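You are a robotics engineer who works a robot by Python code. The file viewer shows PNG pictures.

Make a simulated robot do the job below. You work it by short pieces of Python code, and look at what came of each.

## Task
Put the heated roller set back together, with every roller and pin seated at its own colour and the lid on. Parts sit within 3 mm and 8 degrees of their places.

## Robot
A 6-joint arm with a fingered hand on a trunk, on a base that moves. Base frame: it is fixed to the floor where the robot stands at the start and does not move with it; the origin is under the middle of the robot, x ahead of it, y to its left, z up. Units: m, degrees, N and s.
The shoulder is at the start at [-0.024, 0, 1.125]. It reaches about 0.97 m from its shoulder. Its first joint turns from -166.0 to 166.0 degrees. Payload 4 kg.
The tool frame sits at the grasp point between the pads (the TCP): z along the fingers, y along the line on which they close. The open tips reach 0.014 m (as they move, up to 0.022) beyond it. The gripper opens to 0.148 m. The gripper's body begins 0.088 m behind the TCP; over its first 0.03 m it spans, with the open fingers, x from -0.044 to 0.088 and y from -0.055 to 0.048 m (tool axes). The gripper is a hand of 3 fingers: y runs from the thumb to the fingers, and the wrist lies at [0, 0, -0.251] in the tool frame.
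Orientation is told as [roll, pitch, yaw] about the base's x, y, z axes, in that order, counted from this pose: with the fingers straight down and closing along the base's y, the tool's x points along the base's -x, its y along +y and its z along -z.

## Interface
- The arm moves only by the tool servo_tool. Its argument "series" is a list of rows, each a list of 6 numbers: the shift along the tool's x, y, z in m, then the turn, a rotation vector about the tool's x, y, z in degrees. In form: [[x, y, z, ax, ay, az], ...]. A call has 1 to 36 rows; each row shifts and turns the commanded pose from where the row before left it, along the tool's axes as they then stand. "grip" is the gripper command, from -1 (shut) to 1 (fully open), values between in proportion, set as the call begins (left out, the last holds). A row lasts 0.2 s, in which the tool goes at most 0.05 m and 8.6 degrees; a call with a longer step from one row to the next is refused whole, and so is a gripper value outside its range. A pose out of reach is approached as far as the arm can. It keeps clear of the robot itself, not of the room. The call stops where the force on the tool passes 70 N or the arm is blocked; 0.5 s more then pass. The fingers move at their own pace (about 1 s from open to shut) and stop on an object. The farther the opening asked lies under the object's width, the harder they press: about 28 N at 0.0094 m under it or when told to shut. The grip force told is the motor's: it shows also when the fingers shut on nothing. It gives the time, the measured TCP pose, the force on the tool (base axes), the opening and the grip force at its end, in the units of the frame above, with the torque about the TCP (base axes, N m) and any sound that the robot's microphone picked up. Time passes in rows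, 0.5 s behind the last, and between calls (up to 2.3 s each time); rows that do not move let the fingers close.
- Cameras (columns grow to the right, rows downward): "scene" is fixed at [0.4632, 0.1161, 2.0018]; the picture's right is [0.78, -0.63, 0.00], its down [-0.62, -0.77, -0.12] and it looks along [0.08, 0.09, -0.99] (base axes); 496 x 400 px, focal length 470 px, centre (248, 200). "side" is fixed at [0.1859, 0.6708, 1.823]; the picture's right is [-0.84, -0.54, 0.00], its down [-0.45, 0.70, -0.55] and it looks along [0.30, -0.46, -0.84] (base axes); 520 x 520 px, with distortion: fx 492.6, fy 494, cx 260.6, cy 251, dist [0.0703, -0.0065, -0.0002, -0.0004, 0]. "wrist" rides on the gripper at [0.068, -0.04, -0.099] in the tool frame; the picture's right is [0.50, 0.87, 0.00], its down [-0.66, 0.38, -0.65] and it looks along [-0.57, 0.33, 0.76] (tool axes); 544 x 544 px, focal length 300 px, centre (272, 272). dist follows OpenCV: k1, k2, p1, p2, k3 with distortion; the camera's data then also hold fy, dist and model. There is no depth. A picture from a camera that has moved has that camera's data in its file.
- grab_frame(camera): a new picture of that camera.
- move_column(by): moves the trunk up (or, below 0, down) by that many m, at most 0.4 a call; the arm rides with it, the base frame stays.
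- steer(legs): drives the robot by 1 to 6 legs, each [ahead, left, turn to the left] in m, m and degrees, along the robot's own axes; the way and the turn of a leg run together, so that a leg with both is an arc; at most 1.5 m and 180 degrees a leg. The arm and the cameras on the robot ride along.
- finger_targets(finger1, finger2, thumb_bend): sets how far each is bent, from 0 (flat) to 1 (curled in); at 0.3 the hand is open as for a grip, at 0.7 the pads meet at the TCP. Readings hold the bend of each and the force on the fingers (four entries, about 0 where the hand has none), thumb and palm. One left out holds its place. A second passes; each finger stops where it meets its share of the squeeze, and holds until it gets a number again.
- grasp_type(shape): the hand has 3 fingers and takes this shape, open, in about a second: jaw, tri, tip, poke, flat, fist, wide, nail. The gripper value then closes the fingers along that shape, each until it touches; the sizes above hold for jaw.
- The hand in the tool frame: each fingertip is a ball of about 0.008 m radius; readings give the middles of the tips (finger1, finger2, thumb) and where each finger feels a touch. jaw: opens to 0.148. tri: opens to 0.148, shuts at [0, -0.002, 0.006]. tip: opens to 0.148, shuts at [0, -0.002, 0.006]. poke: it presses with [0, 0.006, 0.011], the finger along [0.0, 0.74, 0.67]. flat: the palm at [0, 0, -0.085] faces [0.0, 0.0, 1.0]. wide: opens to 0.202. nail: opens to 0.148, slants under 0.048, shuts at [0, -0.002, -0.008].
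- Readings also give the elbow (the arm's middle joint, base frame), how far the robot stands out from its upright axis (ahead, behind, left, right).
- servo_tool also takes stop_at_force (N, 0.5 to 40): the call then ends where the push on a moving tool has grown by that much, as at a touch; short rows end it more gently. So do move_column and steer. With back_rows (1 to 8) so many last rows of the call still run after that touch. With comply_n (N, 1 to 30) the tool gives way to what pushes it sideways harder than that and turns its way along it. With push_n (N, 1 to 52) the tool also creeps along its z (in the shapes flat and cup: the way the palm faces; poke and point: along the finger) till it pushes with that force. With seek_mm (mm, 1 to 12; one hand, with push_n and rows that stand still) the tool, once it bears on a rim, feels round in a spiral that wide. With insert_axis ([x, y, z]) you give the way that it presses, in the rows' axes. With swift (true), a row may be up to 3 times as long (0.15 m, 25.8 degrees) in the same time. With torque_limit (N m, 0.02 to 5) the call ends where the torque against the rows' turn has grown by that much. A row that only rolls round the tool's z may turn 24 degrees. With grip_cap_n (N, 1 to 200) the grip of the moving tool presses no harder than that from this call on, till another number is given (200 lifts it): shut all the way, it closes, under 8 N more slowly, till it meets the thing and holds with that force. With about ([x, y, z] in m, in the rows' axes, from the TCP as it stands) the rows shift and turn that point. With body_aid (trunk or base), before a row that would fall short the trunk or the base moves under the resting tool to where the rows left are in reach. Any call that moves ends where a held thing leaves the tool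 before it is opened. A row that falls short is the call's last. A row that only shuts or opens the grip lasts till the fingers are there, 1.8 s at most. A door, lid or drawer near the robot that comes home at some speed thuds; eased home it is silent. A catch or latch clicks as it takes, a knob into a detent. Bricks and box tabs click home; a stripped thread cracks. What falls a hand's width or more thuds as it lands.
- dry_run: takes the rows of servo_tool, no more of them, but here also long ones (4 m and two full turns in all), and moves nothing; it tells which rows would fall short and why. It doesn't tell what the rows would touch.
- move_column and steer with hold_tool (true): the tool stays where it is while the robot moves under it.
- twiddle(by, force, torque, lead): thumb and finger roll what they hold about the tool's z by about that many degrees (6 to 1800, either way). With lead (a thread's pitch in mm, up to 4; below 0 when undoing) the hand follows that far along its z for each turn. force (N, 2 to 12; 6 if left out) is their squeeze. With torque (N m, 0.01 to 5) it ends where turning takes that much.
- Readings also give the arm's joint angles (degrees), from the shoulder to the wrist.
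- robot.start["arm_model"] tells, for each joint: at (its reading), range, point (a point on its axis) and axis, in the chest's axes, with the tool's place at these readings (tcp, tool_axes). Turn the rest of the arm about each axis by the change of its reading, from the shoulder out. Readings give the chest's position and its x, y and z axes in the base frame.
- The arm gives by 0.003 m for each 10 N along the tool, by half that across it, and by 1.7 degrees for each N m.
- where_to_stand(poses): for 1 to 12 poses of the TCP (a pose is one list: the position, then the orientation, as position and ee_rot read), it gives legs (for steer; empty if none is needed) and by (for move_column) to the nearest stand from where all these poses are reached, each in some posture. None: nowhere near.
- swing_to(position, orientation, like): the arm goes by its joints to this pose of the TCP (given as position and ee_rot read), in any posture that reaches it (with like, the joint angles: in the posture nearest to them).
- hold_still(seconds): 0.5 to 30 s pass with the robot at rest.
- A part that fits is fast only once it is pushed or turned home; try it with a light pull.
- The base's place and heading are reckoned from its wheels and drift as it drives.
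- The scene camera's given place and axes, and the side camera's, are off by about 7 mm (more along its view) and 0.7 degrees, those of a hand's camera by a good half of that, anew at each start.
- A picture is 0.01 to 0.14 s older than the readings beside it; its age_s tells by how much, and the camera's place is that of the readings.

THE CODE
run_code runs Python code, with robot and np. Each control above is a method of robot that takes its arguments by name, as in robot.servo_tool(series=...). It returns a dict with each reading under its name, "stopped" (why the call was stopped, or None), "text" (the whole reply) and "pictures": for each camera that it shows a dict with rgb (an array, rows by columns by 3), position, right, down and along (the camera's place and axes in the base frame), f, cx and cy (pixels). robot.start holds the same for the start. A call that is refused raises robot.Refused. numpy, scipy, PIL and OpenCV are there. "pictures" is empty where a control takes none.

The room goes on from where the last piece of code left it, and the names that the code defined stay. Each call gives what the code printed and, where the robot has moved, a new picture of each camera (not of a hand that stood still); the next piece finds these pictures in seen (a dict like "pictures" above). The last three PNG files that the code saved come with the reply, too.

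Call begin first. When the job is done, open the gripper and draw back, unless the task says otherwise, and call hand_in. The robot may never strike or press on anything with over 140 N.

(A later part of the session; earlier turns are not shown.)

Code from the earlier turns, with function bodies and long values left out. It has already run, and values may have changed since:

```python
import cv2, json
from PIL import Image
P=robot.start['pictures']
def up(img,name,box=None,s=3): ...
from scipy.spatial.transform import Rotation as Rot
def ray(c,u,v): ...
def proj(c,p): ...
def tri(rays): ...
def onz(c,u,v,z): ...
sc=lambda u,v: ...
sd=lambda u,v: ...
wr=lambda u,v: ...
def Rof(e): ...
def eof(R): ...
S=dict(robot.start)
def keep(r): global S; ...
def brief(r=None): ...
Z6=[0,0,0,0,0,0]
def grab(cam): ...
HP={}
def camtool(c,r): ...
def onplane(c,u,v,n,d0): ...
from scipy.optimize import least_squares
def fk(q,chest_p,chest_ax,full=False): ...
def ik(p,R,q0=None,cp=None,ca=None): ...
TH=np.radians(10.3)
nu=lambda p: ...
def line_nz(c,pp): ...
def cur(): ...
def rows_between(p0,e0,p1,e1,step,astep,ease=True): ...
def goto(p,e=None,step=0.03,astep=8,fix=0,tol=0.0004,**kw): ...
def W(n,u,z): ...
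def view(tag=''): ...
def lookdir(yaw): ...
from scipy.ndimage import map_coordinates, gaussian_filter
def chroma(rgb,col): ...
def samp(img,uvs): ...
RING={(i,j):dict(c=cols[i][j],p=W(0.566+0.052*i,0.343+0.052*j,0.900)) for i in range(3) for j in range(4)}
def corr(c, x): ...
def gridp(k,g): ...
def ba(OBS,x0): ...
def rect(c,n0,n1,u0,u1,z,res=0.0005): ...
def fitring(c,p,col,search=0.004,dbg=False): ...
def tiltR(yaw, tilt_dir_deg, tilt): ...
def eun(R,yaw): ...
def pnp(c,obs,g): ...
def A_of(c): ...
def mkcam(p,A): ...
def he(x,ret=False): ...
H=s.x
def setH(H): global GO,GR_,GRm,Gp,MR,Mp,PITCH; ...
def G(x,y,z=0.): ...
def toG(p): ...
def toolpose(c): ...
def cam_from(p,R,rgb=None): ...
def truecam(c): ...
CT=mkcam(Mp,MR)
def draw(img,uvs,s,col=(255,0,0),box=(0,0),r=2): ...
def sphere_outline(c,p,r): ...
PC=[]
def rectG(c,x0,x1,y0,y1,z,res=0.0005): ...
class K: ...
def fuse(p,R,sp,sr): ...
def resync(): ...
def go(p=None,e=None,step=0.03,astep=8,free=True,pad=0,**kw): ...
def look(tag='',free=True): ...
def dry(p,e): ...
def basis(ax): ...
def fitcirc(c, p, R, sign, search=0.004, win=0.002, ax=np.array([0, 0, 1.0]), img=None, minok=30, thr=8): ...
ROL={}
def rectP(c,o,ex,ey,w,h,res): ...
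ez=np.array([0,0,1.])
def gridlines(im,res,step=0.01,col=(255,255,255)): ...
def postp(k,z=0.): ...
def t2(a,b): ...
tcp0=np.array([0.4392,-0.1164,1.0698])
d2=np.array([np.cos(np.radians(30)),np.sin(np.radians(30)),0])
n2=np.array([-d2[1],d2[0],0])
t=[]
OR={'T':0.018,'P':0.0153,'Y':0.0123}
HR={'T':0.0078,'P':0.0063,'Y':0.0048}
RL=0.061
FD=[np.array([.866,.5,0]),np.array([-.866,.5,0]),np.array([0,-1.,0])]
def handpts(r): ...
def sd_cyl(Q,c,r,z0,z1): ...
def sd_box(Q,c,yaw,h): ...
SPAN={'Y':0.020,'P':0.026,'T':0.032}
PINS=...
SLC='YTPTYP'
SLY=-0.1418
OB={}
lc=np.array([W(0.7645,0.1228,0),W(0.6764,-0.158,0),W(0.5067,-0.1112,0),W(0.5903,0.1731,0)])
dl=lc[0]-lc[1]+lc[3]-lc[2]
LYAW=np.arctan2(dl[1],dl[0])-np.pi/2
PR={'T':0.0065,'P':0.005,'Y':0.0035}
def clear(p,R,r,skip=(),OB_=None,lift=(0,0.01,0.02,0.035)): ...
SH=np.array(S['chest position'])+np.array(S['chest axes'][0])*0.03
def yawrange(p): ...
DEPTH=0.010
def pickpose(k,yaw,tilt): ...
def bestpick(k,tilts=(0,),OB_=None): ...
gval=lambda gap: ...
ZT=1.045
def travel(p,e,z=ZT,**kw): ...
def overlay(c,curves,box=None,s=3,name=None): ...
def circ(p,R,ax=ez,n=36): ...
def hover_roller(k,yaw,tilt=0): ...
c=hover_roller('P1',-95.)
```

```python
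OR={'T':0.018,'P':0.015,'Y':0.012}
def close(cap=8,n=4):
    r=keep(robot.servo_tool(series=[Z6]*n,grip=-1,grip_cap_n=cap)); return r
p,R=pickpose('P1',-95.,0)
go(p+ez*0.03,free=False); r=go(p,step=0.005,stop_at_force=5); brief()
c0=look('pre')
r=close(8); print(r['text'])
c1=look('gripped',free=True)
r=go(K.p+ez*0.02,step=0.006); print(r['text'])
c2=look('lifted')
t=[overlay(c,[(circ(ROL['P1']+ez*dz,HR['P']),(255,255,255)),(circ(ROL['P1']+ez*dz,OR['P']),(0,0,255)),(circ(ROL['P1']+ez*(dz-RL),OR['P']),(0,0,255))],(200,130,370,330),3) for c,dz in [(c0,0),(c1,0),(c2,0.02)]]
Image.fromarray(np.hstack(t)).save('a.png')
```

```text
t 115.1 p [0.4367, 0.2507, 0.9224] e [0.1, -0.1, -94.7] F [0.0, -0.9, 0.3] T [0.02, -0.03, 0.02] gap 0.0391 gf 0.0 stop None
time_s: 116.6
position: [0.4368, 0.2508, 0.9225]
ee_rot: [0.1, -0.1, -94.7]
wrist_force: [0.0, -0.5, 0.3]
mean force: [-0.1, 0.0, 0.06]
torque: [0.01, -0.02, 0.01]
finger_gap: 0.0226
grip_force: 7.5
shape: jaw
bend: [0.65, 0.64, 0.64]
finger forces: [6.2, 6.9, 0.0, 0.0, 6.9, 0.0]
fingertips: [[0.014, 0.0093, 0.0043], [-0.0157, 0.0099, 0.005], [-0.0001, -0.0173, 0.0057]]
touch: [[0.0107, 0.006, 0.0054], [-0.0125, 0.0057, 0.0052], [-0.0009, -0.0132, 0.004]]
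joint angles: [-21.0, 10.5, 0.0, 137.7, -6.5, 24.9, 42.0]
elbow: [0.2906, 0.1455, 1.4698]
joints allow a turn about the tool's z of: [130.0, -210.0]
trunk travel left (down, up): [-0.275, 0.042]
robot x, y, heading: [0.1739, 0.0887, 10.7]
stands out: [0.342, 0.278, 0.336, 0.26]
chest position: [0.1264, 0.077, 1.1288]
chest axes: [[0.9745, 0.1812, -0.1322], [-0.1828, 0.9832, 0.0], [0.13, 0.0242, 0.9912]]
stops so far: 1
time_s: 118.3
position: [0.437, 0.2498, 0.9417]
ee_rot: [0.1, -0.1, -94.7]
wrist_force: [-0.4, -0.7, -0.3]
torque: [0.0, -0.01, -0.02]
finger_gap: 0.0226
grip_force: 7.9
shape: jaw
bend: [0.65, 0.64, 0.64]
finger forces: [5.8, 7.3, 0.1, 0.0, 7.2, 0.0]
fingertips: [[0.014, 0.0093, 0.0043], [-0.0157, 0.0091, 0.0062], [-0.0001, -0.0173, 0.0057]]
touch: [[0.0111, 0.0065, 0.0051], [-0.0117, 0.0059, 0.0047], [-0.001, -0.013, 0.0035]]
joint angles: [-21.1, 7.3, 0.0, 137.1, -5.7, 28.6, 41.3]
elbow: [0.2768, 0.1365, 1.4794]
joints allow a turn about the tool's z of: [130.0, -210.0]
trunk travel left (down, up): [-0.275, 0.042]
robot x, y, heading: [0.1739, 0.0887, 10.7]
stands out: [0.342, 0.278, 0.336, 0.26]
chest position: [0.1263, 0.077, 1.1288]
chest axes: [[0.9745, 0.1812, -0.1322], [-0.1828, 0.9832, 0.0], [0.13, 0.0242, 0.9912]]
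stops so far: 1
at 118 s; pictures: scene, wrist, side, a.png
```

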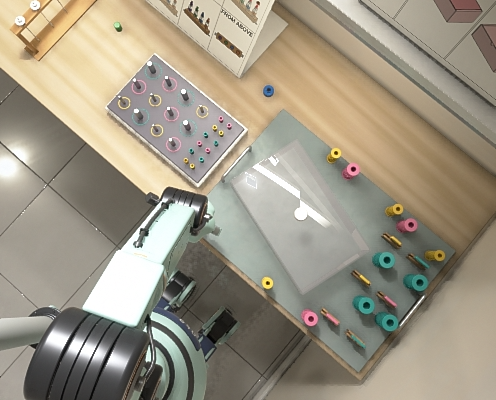

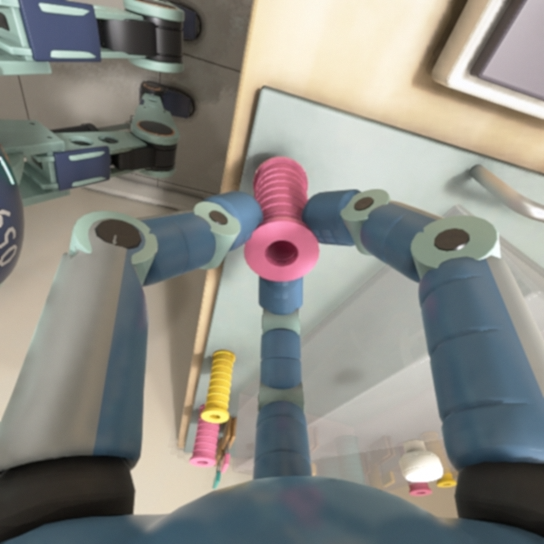

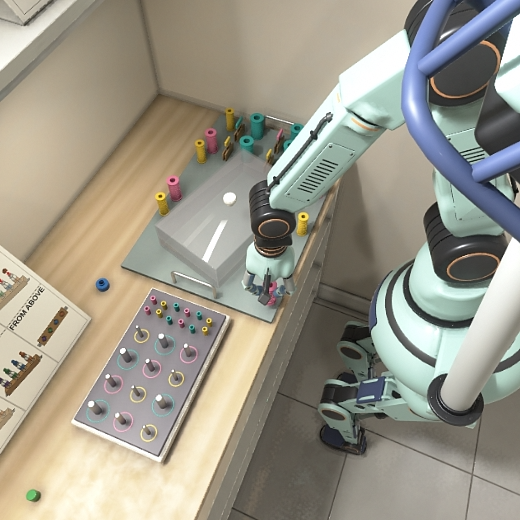

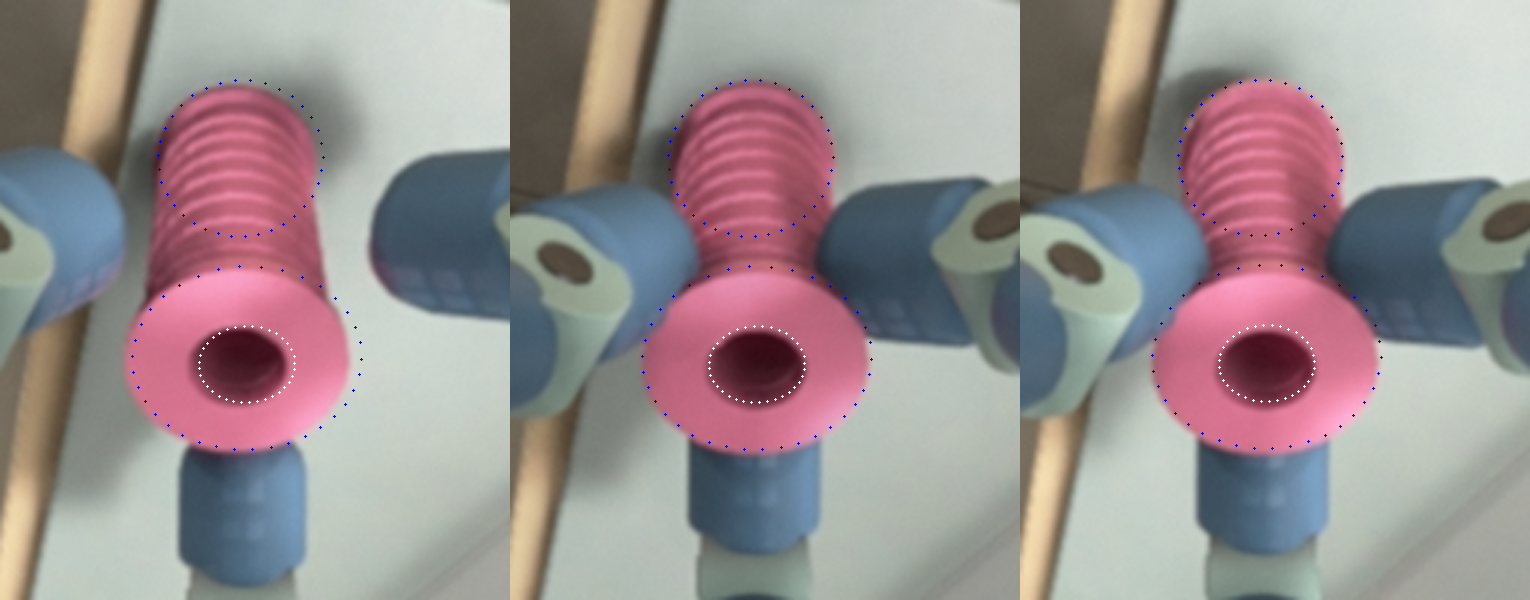

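```python
CV={'T':np.array([-1,.6,.4]),'P':np.array([.8,-1,.2]),'Y':np.array([.6,.4,-1])}
def edges(rgb,uv0,nrm,vec,win,thr):
    ts=np.arange(-win,win+1e-6,0.25); U=(uv0[:,None]+ts[None,:,None]*nrm[:,None]).reshape(-1,2)
    v=np.stack([map_coordinates(rgb[...,k].astype(float),[U[:,1]-.5,U[:,0]-.5],order=1,mode='nearest') for k in range(3)],-1).reshape(len(uv0),len(ts),3)
    d=gaussian_filter(v,(0,2.5,0),order=(0,1,0),mode='nearest')*4
    g=-(d*vec[:,None,:]).sum(-1)   # vec: colour direction that falls going outward
    i=g.argmax(1);pk=g.max(1); ok=(pk>thr)&(i>1)&(i<len(ts)-2)
    w=np.clip(g-0.5*pk[:,None],0,None)*(np.abs(np.arange(len(ts))[None]-i[:,None])<=8); t=(w*ts).sum(1)/(w.sum(1)+1e-9)
    return t,ok
def edgefit(cam,rgb,model,x0,prior,wins=(7,4,2.5,2.5),thr=6):
    x=np.array(x0,float)
    for win in wins:
        A,B,V=model(x); ua,ub=proj(cam,A),proj(cam,B); tg=ub-ua; tg/=np.linalg.norm(tg,axis=1)[:,None]+1e-12
        nrm=np.stack([tg[:,1],-tg[:,0]],-1)
        t,ok=edges(rgb,ua,nrm,V,win,thr); ok&=((ua>3)&(ua<np.array(rgb.shape[1::-1])-3)).all(1); tgt=ua+t[:,None]*nrm
        f=lambda x:np.r_[((proj(cam,model(x)[0])-tgt)*nrm).sum(1)[ok],prior(x)]
        s=least_squares(f,x,loss='soft_l1' if win>3 else 'cauchy',f_scale=0.5 if win>3 else 0.35,x_scale='jac'); x=s.x
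    return x,ok,s.fun[:ok.sum()]
CAMAZ=np.arctan2(Mp[1],Mp[0])
def roller_model(col):
    def arcs(c,ax,R,ang):
        e1=np.array([np.cos(CAMAZ),np.sin(CAMAZ),0]);e1=e1-ax*(e1@ax);e1/=np.linalg.norm(e1);e2=np.cross(ax,e1)
        f=lambda a:c+R*(np.outer(np.cos(a),e1)+np.outer(np.sin(a),e2)); return f(ang),f(ang+0.01)
    full=np.radians(np.arange(0,360,10.)); top=np.radians(np.r_[75:290:7.]); bot=np.radians(np.r_[-80:81:5.])
    def m(x):
        c=x[:3]/1000; ax=np.array([x[3],x[4],1000.]);ax/=np.linalg.norm(ax)
        a1,b1=arcs(c,ax,x[5]/1000,full);a2,b2=arcs(c,ax,x[6]/1000,top);a3,b3=arcs(c+ax*RL,ax,x[6]/1000,bot)
        V=np.vstack([np.tile(-np.ones(3)/2,(len(a1),1)),np.tile(CV[col],(len(a2)+len(a3),1))])
        return np.vstack([a1,a2,a3]),np.vstack([b1,b2,b3]),V
    return m
def inhand(c,col,top0=np.array([0,0,-0.004]),ax0=ez,sz=0.5,name=None):
    m=roller_model(col); x0=np.r_[top0*1000,ax0[:2]/ax0[2]*1000,HR[col]*1000,OR[col]*1000]
    pr=lambda x:np.array([(x[2]-x0[2])/sz,(x[5]-x0[5])/0.3,(x[6]-x0[6])/0.15])*0.6
    x,ok,res=edgefit(CT,c['rgb'],m,x0,pr)
    ax=np.array([x[3],x[4],1000.]);ax/=np.linalg.norm(ax); top=x[:3]/1000
    print('inhand top',x[:3].round(2),'bot',((top+ax*RL)*1000).round(2),'tilt',np.degrees(ax[:2]).round(1),'R',x[5:].round(2),'n',ok[:36].sum(),ok[36:67].sum(),ok[67:].sum(),'res',np.median(np.abs(res)).round(2))
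    cc=dict(CT,rgb=c['rgb']); A=m(x)[0]
    im=overlay(cc,[(A[ok],(255,255,255)),(A[~ok],(255,0,0))] if (~ok).any() else [(A,(255,255,255))],(200,130,370,330),3,name)
    return top,ax,im
Image.fromarray(np.hstack([inhand(c,'P')[2] for c in (c0,c1,c2)])).save('a.png')
```

```text
inhand top [-0.86 -0.83 -4.  ] bot [-1.2  -0.44 57.  ] tilt [-0.3  0.4] R [ 6.33 14.68] n 36 31 33 res 0.09
inhand top [-0.66  0.32 -4.13] bot [ 0.05  0.46 56.86] tilt [0.7 0.1] R [ 6.41 14.8 ] n 36 31 33 res 0.09
inhand top [-0.69  0.29 -4.21] bot [ 0.34 -0.03 56.78] tilt [ 1.  -0.3] R [ 6.43 14.78] n 36 31 33 res 0.09
at 118 s; pictures: a.png
```

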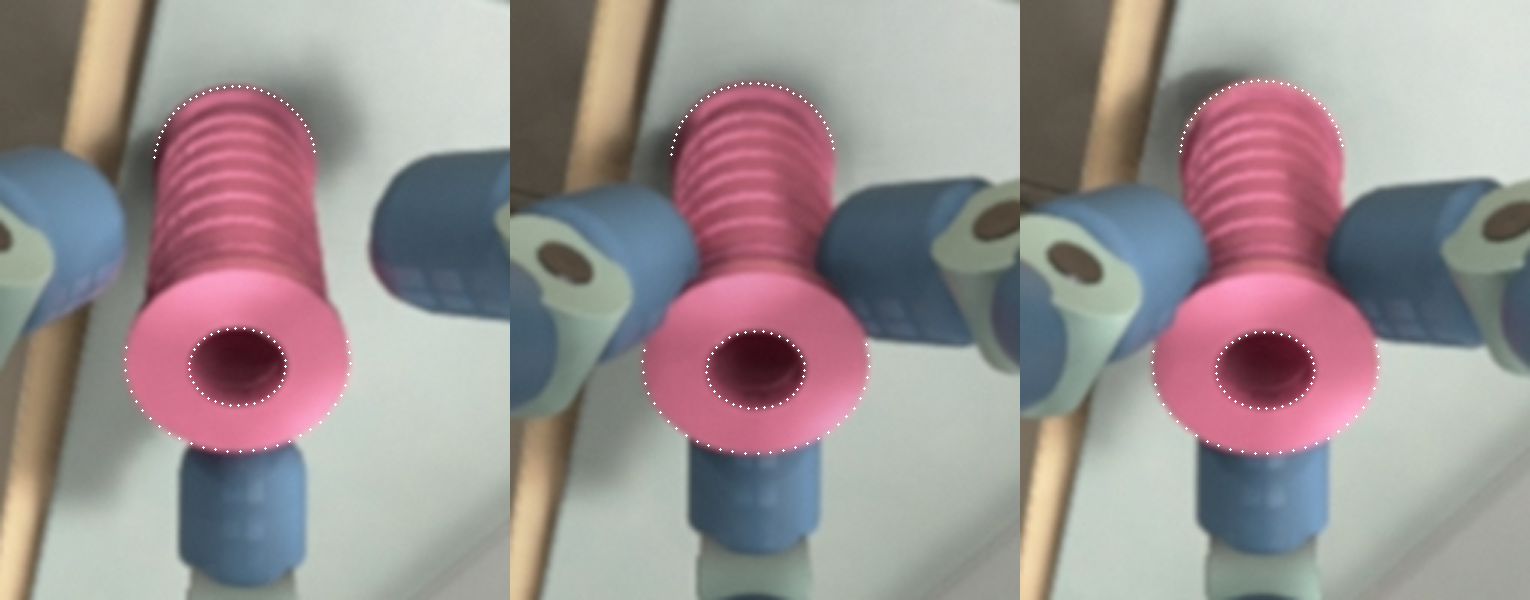

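```python
def ridge(rgb,P0,dirs,vec,win):
    # returns 3D points of ridge along dirs, in given camera
    pass
SLV={(i,s_):np.array([-0.065+0.026*i,SLY+s_*SPAN[c]/2,0.0205]) for i,c in enumerate(SLC) for s_ in(-1,1)}
def occluders(c,held=None):
    Q=[];Rr=[]
    if 'tp' in c:
        r=np.mean(np.linalg.norm(np.array(S['fingertips'])[:,:2],axis=1)); P_,R_=handpts(r); Q.append(P_[:54]@c['tR'].T+c['tp']);Rr.append(R_[:54]+0.003)
        if held is not None:
            for q,rr in held: Q.append([c['tR']@q+c['tp']]);Rr.append([rr])
    for k,o in OB.items():
        if o[0]=='c' and np.linalg.norm(o[1][:2]-GO[:2])<0.2:
            zs=np.arange(o[3]+o[2]*0.3,o[4]-o[2]*0.2,0.005); Q.append([[o[1][0],o[1][1],z] for z in zs]);Rr.append([o[2]+0.0015]*len(zs))
        if o[0]=='b' and k[0]=='p' and np.linalg.norm(o[1][:2]-GO[:2])<0.2:
            ys=np.arange(-o[3][1],o[3][1]+0.001,0.004); Q.append([o[1]+GR_[:,1]*y+ez*(o[3][2]-0.006) for y in ys]);Rr.append([0.008]*len(ys))
    return np.vstack(Q),np.concatenate(Rr)
def visible(c,pts,occ):
    Q,Rr=occ; o=c['position']; d=pts-o; L=np.linalg.norm(d,axis=1); d=d/L[:,None]
    t=d@(Q-o).T; dist2=((Q-o)**2).sum(1)[None]-t*t
    return ~((dist2<Rr[None]**2)&(t<L[:,None])&(t>0)).any(1)
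def ridgepts(c,cen,R,vec,win,n,thr):
    a=np.linspace(0,2*np.pi,n,endpoint=False); dirs=np.stack([np.cos(a),np.sin(a),0*a],-1); rs=np.arange(-win,win+1e-6,0.0002)
    U=proj(c,(cen+(R+rs)[None,:,None]*dirs[:,None]).reshape(-1,3))
    key='lin'+str(vec)
    if key not in c: c[key]=c['rgb'].astype(float)@vec
    v=samp(c[key],U).reshape(n,-1); ins=((U>2)&(U<542)).all(1).reshape(n,-1).all(1)
    b0,b1=v[:,:3].mean(1),v[:,-3:].mean(1); bg=np.maximum(b0,b1); pk=v.max(1)-bg
    ok=ins&(pk>thr)
    w=np.clip(v-bg[:,None]-0.5*pk[:,None],0,None); rr=(w*rs).sum(1)/(w.sum(1)+1e-9)
    return cen+R*dirs,dirs,cen+(R+rr)[:,None]*dirs,ok,np.abs(b0-b1)/(pk+1e-6)
RR={'T':0.0198*0.0528/0.0537,'P':0.0167*0.0528/0.0537,'Y':0.01365*0.0528/0.0537}; SR=0.0041
LUM=np.ones(3)/3
def sleevefit(c,cen):
    for it in range(3):
        A,dirs,B,ok,asym=ridgepts(c,cen,SR,LUM,0.0028,24,6)
        if ok.sum()<18: return None
        q=B[ok]*1000; s=least_squares(lambda x:np.linalg.norm(q[:,:2]-x[:2],axis=1)-x[2],[cen[0]*1000,cen[1]*1000,4],loss='soft_l1',f_scale=0.15); cen=np.array([s.x[0]/1000,s.x[1]/1000,cen[2]])
    return cen,s.x[2],np.median(np.abs(s.fun))
for k,g in SLV.items():
    rays=[];rs=[]
    for c in PC:
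        if np.linalg.norm(c['position']-G(*g))>0.29: continue
        f=sleevefit(c,G(*g))
        if f and f[2]<0.2: rays.append(ray(c,*proj(c,f[0])[0]));rs.append(f[1])
    p,e=tri(rays); print(k,(toG(p)*1000).round(2),len(rays),np.round(np.max(e)*1000,2),np.round(np.mean(rs),2))
```

```text
(0, -1) [ -64.55 -151.91   21.61] 7 0.09 4.13
(0, 1) [ -64.54 -131.96   21.58] 7 0.12 4.14
(1, -1) [ -38.62 -157.88   21.93] 6 0.14 4.29
(1, 1) [ -38.62 -126.     21.98] 7 0.31 4.34
(2, -1) [ -12.76 -154.87   21.59] 6 0.1 4.11
(2, 1) [ -12.77 -128.98   21.71] 7 0.15 4.15
(3, -1) [  13.15 -157.86   21.99] 4 0.04 4.29
(3, 1) [  13.12 -125.97   21.79] 5 0.24 4.26
(4, -1) [  38.98 -151.86   21.66] 5 0.08 4.16
(4, 1) [  39.   -131.92   21.66] 5 0.13 4.17
(5, -1) [  64.87 -154.87   21.42] 4 0.06 4.12
(5, 1) [  64.87 -128.95   21.46] 5 0.09 4.13
at 118 s; pictures: none, as the robot has not moved
```

```python
s=least_squares(lambda x:np.r_[he(x),(x[6]-0.053)*1e5],H,x_scale=0.001); H=s.x; setH(H); CT=mkcam(Mp,MR); print(H.round(5))
RR={'T':0.0195,'P':0.0165,'Y':0.0134}; SLY=-0.14245; SLX=lambda i:0.00016+0.026*(i-2.5); SLZ=0.0217
SLV={(i,s_):np.array([SLX(i),SLY+s_*SPAN[c]/2,SLZ]) for i,c in enumerate(SLC) for s_ in(-1,1)}
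for k in RING: OB['post%d%d'%k]=('c',postp(k),PR[RING[k]['c']],GO[2],GO[2]+0.045)
for i,c in enumerate(SLC): OB['sl%d'%i]=('b',G(SLX(i),SLY,0.011),H[3],np.array([0.0053,SPAN[c]/2+0.0053,0.011]))
def localize(c,held=None,name=None,sp=1.0,sr=0.12):
    # returns tool pose in the base map's frame
    x=np.zeros(6); occ=occluders(c,held); cache={}
    def cam(x):
        R=Rot.from_rotvec(x[3:]/1000).as_matrix()@c['tR']; p=c['tp']+x[:3]/1000; cc=cam_from(p,R,c['rgb']); cc.update(cache); return cc,p,R
    for win,win2 in [(0.005,0.003),(0.004,0.0028),(0.004,0.0028)]:
        cc=cam(x)[0]; A_=[];D_=[];U_=[];N_=[]
        feats=[(postp(k),RR[v['c']],CV[v['c']],win,48,6,0.6) for k,v in RING.items()]+[(G(*g),0.00428 if SLC[k[0]]=='T' else 0.00415,LUM,win2,16,6,9) for k,g in SLV.items()]
        for cen,R,vec,w,n,thr,asy in feats:
            if (cen-cc['position'])@cc['along']<0.05: continue
            A,dirs,B,ok,asym=ridgepts(cc,cen,R,vec,w,n,thr); ok&=asym<asy
            ok&=visible(c,A,occ)&visible(c,A+dirs*0.002,occ)&visible(c,A-dirs*0.002,occ)
            if ok.sum()<4: continue
            ua=proj(cc,A[ok]); tg=proj(cc,A[ok]+np.cross(ez,dirs[ok])*0.0002)-ua; tg/=np.linalg.norm(tg,axis=1)[:,None]
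            A_.append(A[ok]);U_.append(proj(cc,B[ok]));N_.append(np.stack([tg[:,1],-tg[:,0]],-1))
        cache={k:v for k,v in cc.items() if k.startswith('lin')}
        if not A_: print('no features'); return c['tp'],c['tR'],0
        A_,U_,N_=map(np.vstack,(A_,U_,N_))
        f=lambda x:np.r_[((proj(cam(x)[0],A_)-U_)*N_).sum(1),0.6*x[:3]/sp,0.6*x[3:]/(sr*17.45)]
        s=least_squares(f,x,loss='soft_l1',f_scale=0.3); x=s.x
    cc,p,R=cam(x)
    print('loc d',x[:3].round(2),'rot',(x[3:]/17.45).round(2),'n',len(A_),'res',np.median(np.abs(s.fun[:-6])).round(2))
    if name: overlay(cc,[(A_,(255,255,255))],(40,0,504,400),2.5,name)
    return p,R,len(A_)
def heldsph(col,top,ax): return [(top+ax*t,OR[col]+0.001) for t in np.arange(0.003,RL-0.002,0.005)]
def placepose(k,yaw,top,ax,h):
    # tool pose with roller upright, its bottom h above the deck at post k
    R=Rof([0,0,yaw]); a=R@ax; v=np.cross(a,-ez); R=Rot.from_rotvec(v/(np.linalg.norm(v)+1e-12)*np.arcsin(np.linalg.norm(v))).as_matrix()@R
    return postp(k,h)-R@(top+ax*RL),R
def bestplace(k,top,ax,h=0,ropen=0.003):
    col=RING[k]['c']; out=[]
    for yaw in np.arange(*np.round(yawrange(postp(k)),-1),5):
        p,R=placepose(k,yaw,top,ax,h); out.append((clear(p,R,OR[col]+0.008+ropen,('post%d%d'%k,)),float(yaw)))
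    out.sort(key=lambda x:-x[0][0]); return out
del OB['P1']
top,ax,_=inhand(c2,'P'); print(bestplace((1,3),top,ax)[:9])
p,R=placepose((1,3),-110.,top,ax,0.06); e=eun(R,-110)
travel(p,e); go(p,step=0.02); c=look('place')
top,ax,im=inhand(c,'P',top,ax); lp,lR,n=localize(c,heldsph('P',top,ax),'a.png'); print(toG(lp+lR@(top+ax*RL))*1000,toG(postp((1,3)))*1000); brief()
```

```text
[ 0.54314  0.52982  0.88705  0.18697 -0.00067 -0.00003  0.053    0.06032 -0.03896 -0.09806 -0.00257 -0.00296 -0.00818  0.06812 -0.03902 -0.09845  0.       0.       0.     ]
inhand top [-0.36  0.06 -4.22] bot [ 0.67 -0.26 56.77] tilt [ 1.  -0.3] R [ 6.43 14.78] n 36 31 33 res 0.09
[((0.0185, 'post03'), -175.0), ((0.0182, 'post23'), -50.0), ((0.0181, 'post23'), 70.0), ((0.0178, 'post03'), 65.0), ((0.0176, 'post03'), -55.0), ((0.0175, 'post23'), -170.0), ((0.0167, 'post03'), -180.0), ((0.0163, 'post23'), -45.0), ((0.016, 'post23'), 75.0)]
inhand top [-0.02  0.13 -4.34] bot [ 0.6  -0.96 56.64] tilt [ 0.6 -1. ] R [ 6.38 14.84] n 36 31 32 res 0.12
loc d [ 0.47 -0.81  0.37] rot [0.   0.03 0.06] n 274 res 0.08
[ 0.348872   78.84296188 60.52166302] [ 0.         79.49957294  0.        ]
t 125.0 p [0.5296, 0.6081, 1.0045] e [0.3, -0.8, -109.9] F [-0.2, 0.8, -0.7] T [-0.02, 0.01, 0.04] gap 0.0221 gf 7.9 stop None
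at 125 s; pictures: scene, wrist, side, a.png
```

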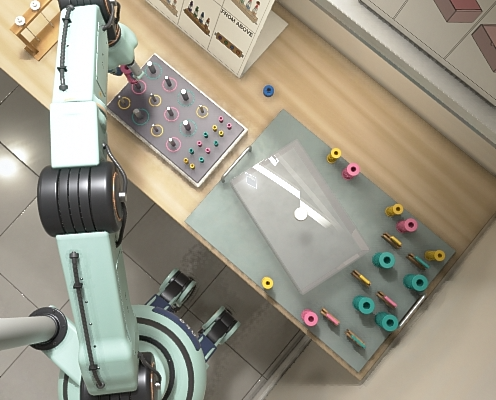

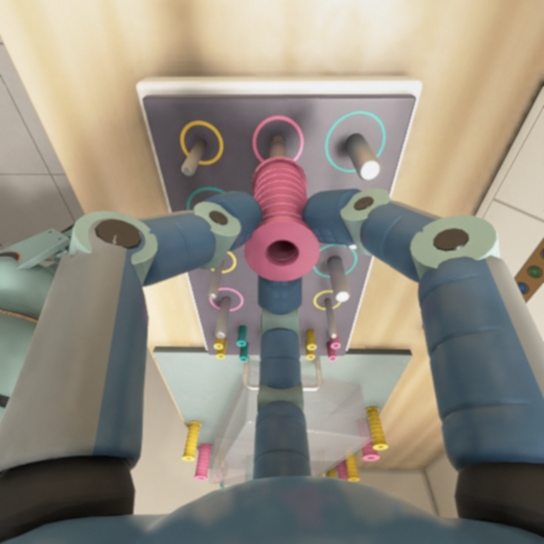

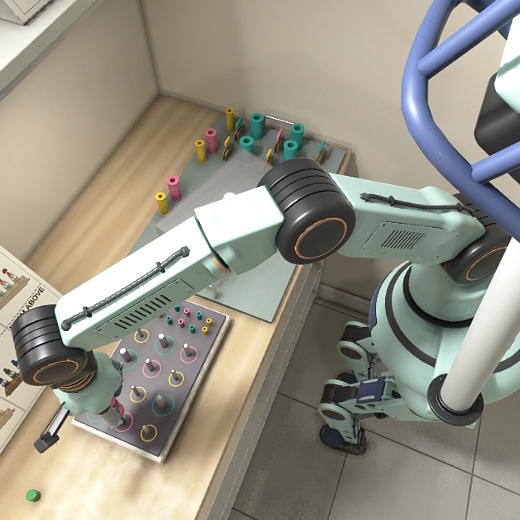

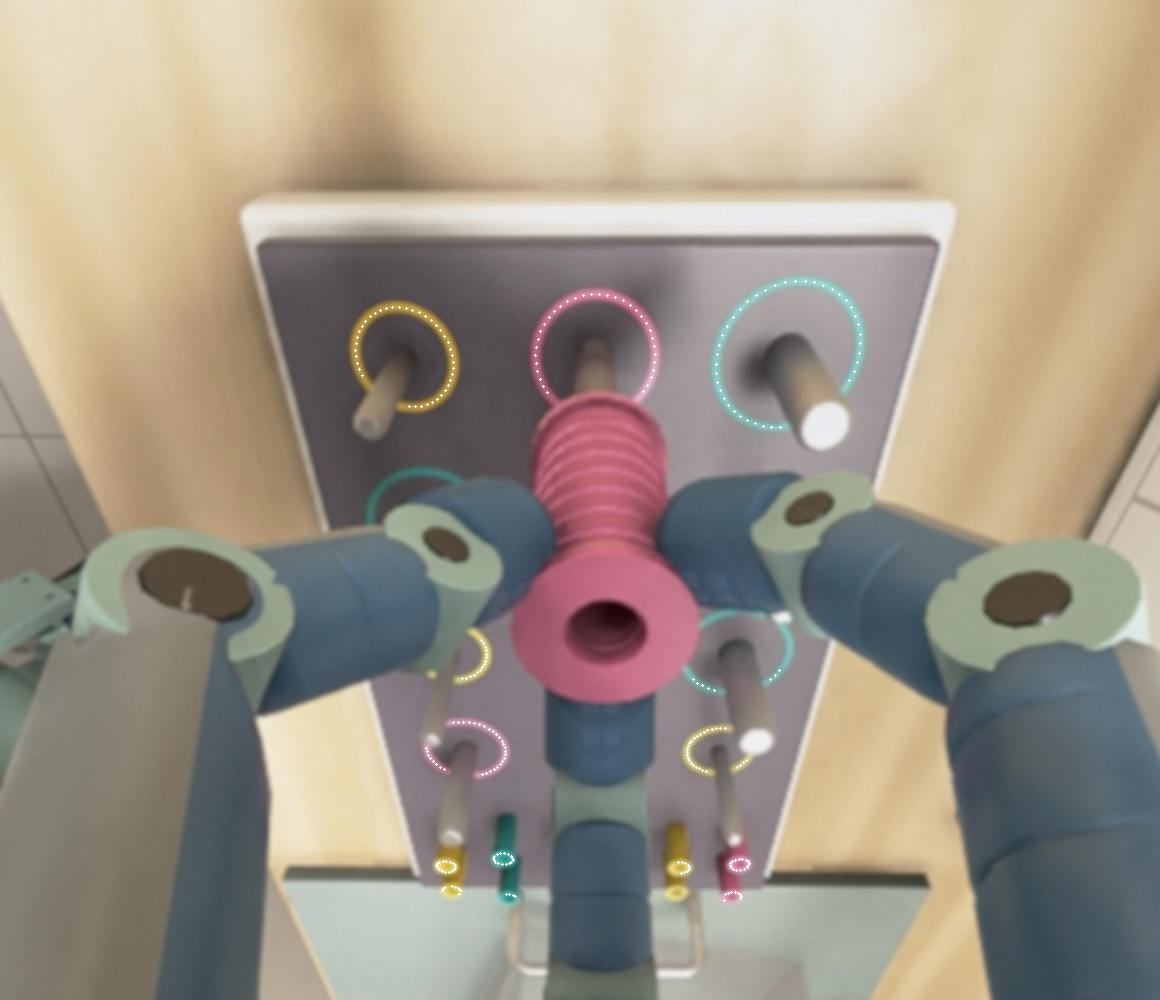

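```python
def adopt(lp,lR): K.p=lp.copy();K.e=eun(lR,K.e[2]);K.P=0.25**2;K.Pr=0.04**2;K.fresh=False
def footh(top,ax,meas=True):
    p=np.array(S['position']) if meas else K.p
    return toG(p+Rof(K.e)@(top+ax*RL))*1000
adopt(lp,lR); k=(1,3); yaw=-110.
p,R=placepose(k,yaw,top,ax,0.051); go(p,eun(R,yaw),step=0.005,free=False)
c=look('place',free=True); top,ax,im=inhand(c,'P',top,ax); lp,lR,n=localize(c,heldsph('P',top,ax)); print((toG(lp+lR@(top+ax*RL))-toG(postp(k)))*1000)
adopt(lp,lR); p,R=placepose(k,yaw,top,ax,0.049); go(p,eun(R,yaw),step=0.005,free=False)
r=go(K.p-ez*0.012,step=0.002,free=False,stop_at_force=4); brief(); print(footh(top,ax))
if not r['stopped']:
    r=go(K.p-ez*0.033,step=0.004,free=False,stop_at_force=4); brief(); print(footh(top,ax))
if not r['stopped']:
    r=go(K.p-ez*0.007,step=0.001,free=False,stop_at_force=3); print(r['text']); print(footh(top,ax))
```

```text
inhand top [ 0.06  0.07 -4.48] bot [ 0.7  -1.04 56.51] tilt [ 0.6 -1. ] R [ 6.38 14.83] n 36 31 32 res 0.14
loc d [-0.78  1.04 -0.42] rot [ 0.04  0.05 -0.25] n 270 res 0.08
[-0.55047904  1.53064773 50.5916127 ]
t 128.5 p [0.5291, 0.6066, 0.9812] e [0.8, -0.5, -109.9] F [-0.3, 1.2, 0.6] T [0.08, 0.04, -0.01] gap 0.0221 gf 7.7 stop None
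[ 0.52148499 78.14717909 37.62437116]
t 131.2 p [0.5282, 0.6074, 0.9486] e [0.9, -0.4, -109.9] F [-0.4, 4.0, 1.8] T [0.07, 0.01, 0.01] gap 0.0233 gf 8.0 stop None
[-0.21412744 79.10052811  5.02437116]
STOP stopped in row 9: the force on the tool changed by as much as was asked; the commanded pose now lies on the row's line, as far along as the tool got
time_s: 133.5
position: [0.5285, 0.6071, 0.9448]
ee_rot: [0.9, -0.5, -109.9]
wrist_force: [0.4, 1.9, 1.0]
torque: [0.01, 0.05, -0.03]
finger_gap: 0.0236
grip_force: 8.6
shape: jaw
bend: [0.65, 0.65, 0.64]
finger forces: [5.2, 7.8, 0.0, 0.1, 7.6, 0.0]
fingertips: [[0.0159, 0.0089, 0.0049], [-0.0156, 0.0088, 0.0048], [-0.0005, -0.0176, 0.005]]
touch: [[0.0103, 0.006, 0.0049], [-0.0117, 0.0048, 0.0045], [-0.001, -0.0129, 0.0048]]
joint angles: [-45.3, 47.6, 0.0, 64.4, -7.2, 63.2, 78.7]
elbow: [0.3515, 0.338, 1.3183]
joints allow a turn about the tool's z of: [90.0, -250.0]
trunk travel left (down, up): [-0.275, 0.042]
robot x, y, heading: [0.1739, 0.0887, 10.7]
stands out: [0.496, 0.278, 0.559, 0.26]
chest position: [0.1263, 0.0771, 1.1288]
chest axes: [[0.9745, 0.1811, -0.1322], [-0.1827, 0.9832, -0.0001], [0.13, 0.0242, 0.9912]]
stops so far: 1
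stopped in row 9: the force on the tool changed by as much as was asked; the commanded pose now lies on the row's line, as far along as the tool got
[-0.04899082 78.90441745  1.22482794]
at 134 s; pictures: scene, wrist, side
```

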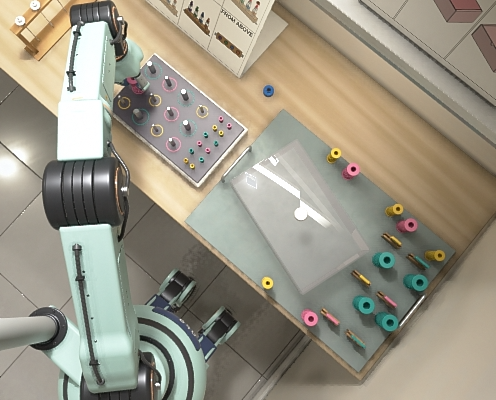

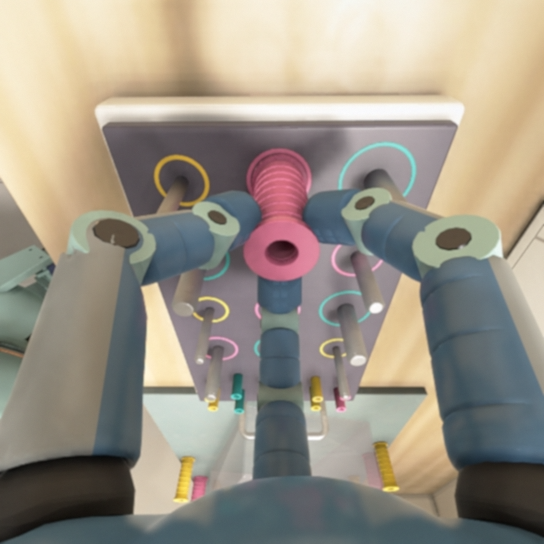

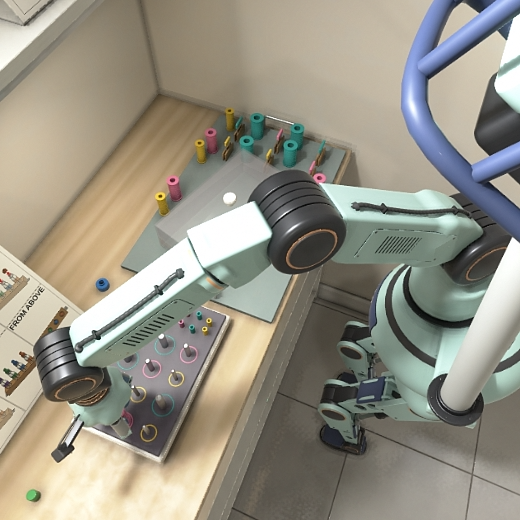

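```python
c=look('seat',free=False); top2,ax2,im=inhand(c,'P',top,ax,sz=1.5); lp,lR,n=localize(c,heldsph('P',top2,ax2),'a.png'); print((toG(lp+lR@(top2+ax2*RL))-toG(postp(k)))*1000,(toG(lp+lR@(top2))-toG(postp(k)))*1000)
r=robot.hold_still(seconds=1); print(r['wrist_force'])
```

```text
inhand top [ 0.94 -0.79 -6.01] bot [ 4.93 -3.51 54.8 ] tilt [ 3.7 -2.5] R [ 6.42 14.99] n 36 31 32 res 0.28
loc d [0.12 0.03 0.14] rot [-0.03  0.04  0.03] n 223 res 0.08
[0.042186   4.31812782 3.00033762] [-0.14848071  0.46921083 63.87849039]
[1.1, 0.9, 0.7]
at 134 s; pictures: scene, wrist, side, a.png
```

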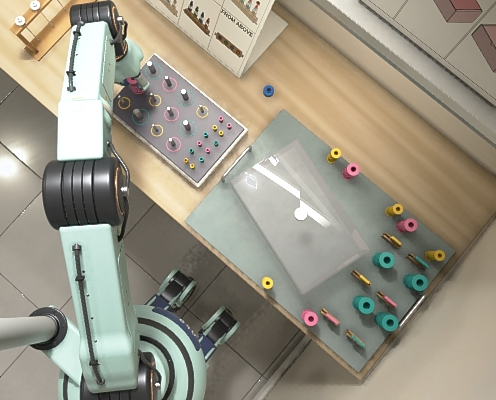

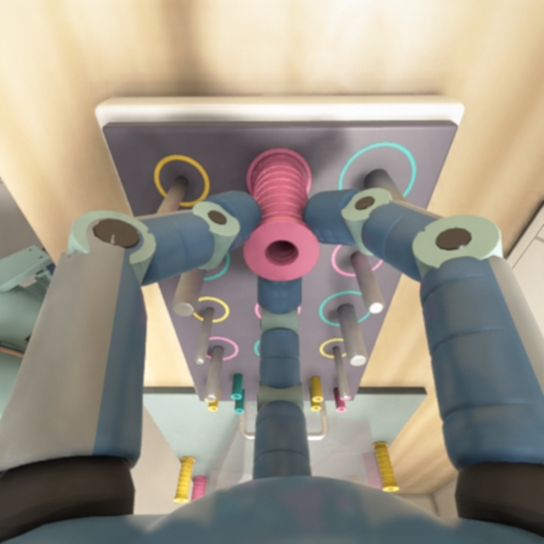

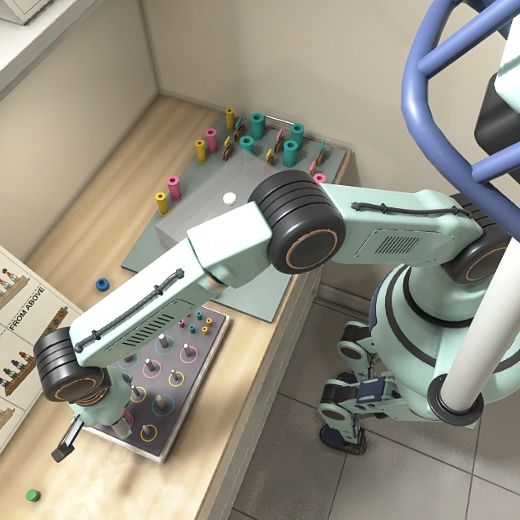

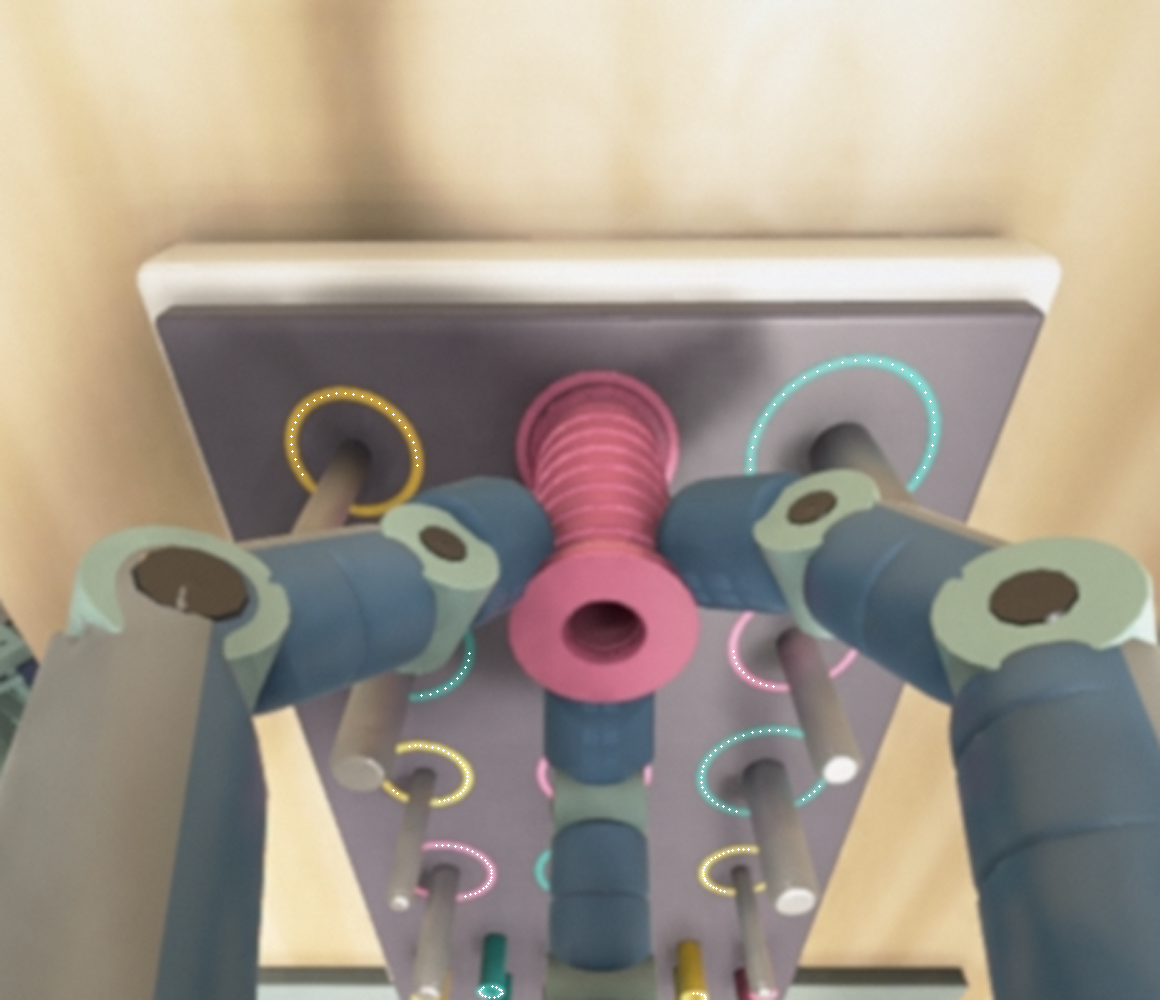

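```python
adopt(lp,lR)
for i in range(3):
    r=go(K.p-ez*0.001,step=0.0005,free=False,pad=2); print(r['position'],r.get('mean force'),r['wrist_force'],r['fingertips'][2],footh(top,ax,False).round(1))
    if r['mean force'][2]>5: break
c=look('seat',free=False); lp,lR,n=localize(c,heldsph('P',top,ax)); f=fitcirc(dict(CT,rgb=c['rgb']),top,HR['P'],1,search=0.002); print(f, (toG(lp+lR@(top+ax*RL))-toG(postp(k)))*1000)
```

```text
[0.5286, 0.6069, 0.9447] [-0.23, 3.46, 1.95] [-0.4, 3.1, 2.7] [-0.0005, -0.0176, 0.005] [ 0.  78.9  0.4]
[0.5288, 0.607, 0.9446] [-0.94, 1.92, 3.54] [-1.6, 2.5, 3.4] [-0.0005, -0.018, 0.0056] [ 0.  78.9 -0.6]
[0.5286, 0.6074, 0.9445] [-1.1, 1.53, 4.36] [-0.3, 1.8, 4.9] [-0.0005, -0.018, 0.0056] [ 0.  78.9 -1.6]
loc d [0.02 0.21 2.64] rot [ 0.07 -0.01  0.01] n 235 res 0.09
(array([ 0.00008966,  0.00017138, -0.00447516]), np.float64(0.006322463039642717), 72, 0.06737308751611337) [ 0.1110113  -0.34221844  1.00932628]
at 140 s; pictures: scene, wrist, side
```

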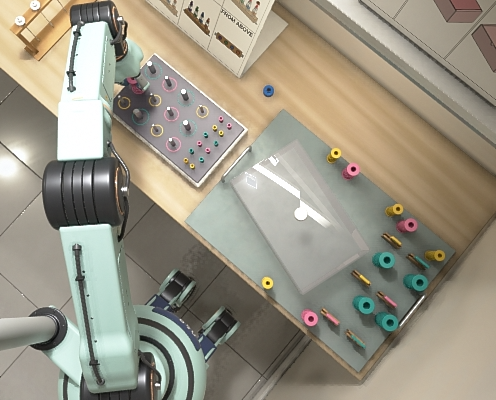

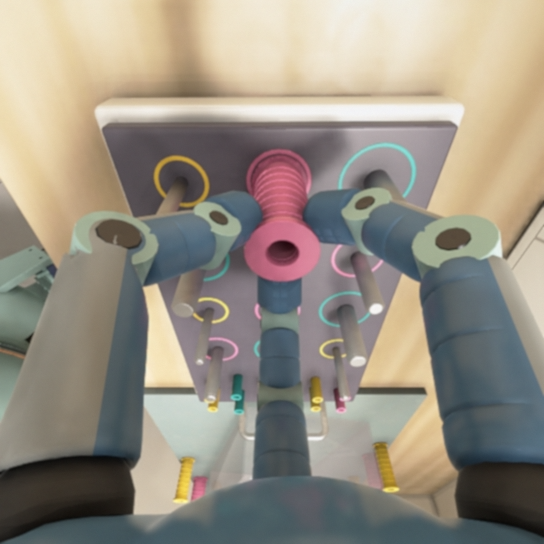

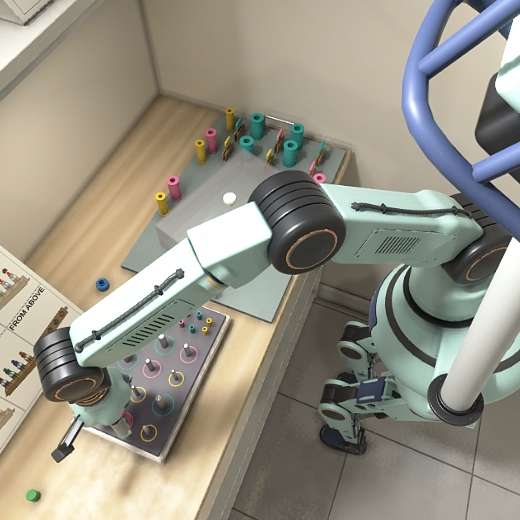

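```python
def release(col,extra=0.006):
    r=keep(robot.servo_tool(series=[Z6]*3,grip=gval(2*OR[col]+extra))); return r
go(K.p+ez*0.002,step=0.001,free=False); release('P'); brief()
r=go(K.p+ez*0.035,step=0.007,free=False); brief(); K.P=1.0; K.fresh=True; fuse(np.array(S['position']),Rof(S['ee_rot']),0.6,0.08)
OB['r13']=('c',postp(k),OR['P'],GO[2],GO[2]+0.062)
c=look('check'); lp,lR,n=localize(c); cc=cam_from(lp,lR,c['rgb'])
f=fitcirc(cc,postp(k,0.062),HR['P'],1,search=0.003); print((toG(f[0])-toG(postp(k)))*1000,f[1:])
overlay(cc,[(circ(postp(k,0.062),HR['P']),(255,255,255)),(circ(postp(k,0.062),OR['P']),(0,0,255)),(circ(postp(k),OR['P']),(0,0,255))],(170,90,400,330),4,'a.png');
```

```text
t 142.8 p [0.5288, 0.6072, 0.9447] e [0.9, -0.5, -109.9] F [-0.2, -1.4, -0.7] T [0.03, 0.02, 0.0] gap 0.0366 gf 0.1 stop None
t 145.0 p [0.5304, 0.6084, 0.978] e [0.9, -0.5, -109.9] F [0.7, 0.8, 0.3] T [0.05, 0.01, -0.02] gap 0.0365 gf 0.0 stop None
loc d [-0.04 -1.03  0.49] rot [ 0.01 -0.01  0.02] n 290 res 0.09
[ 0.24035162 -0.31790862 62.        ] (np.float64(0.006286380076735923), 72, 0.08443665070124462)
at 145 s; pictures: scene, wrist, side, a.png
```

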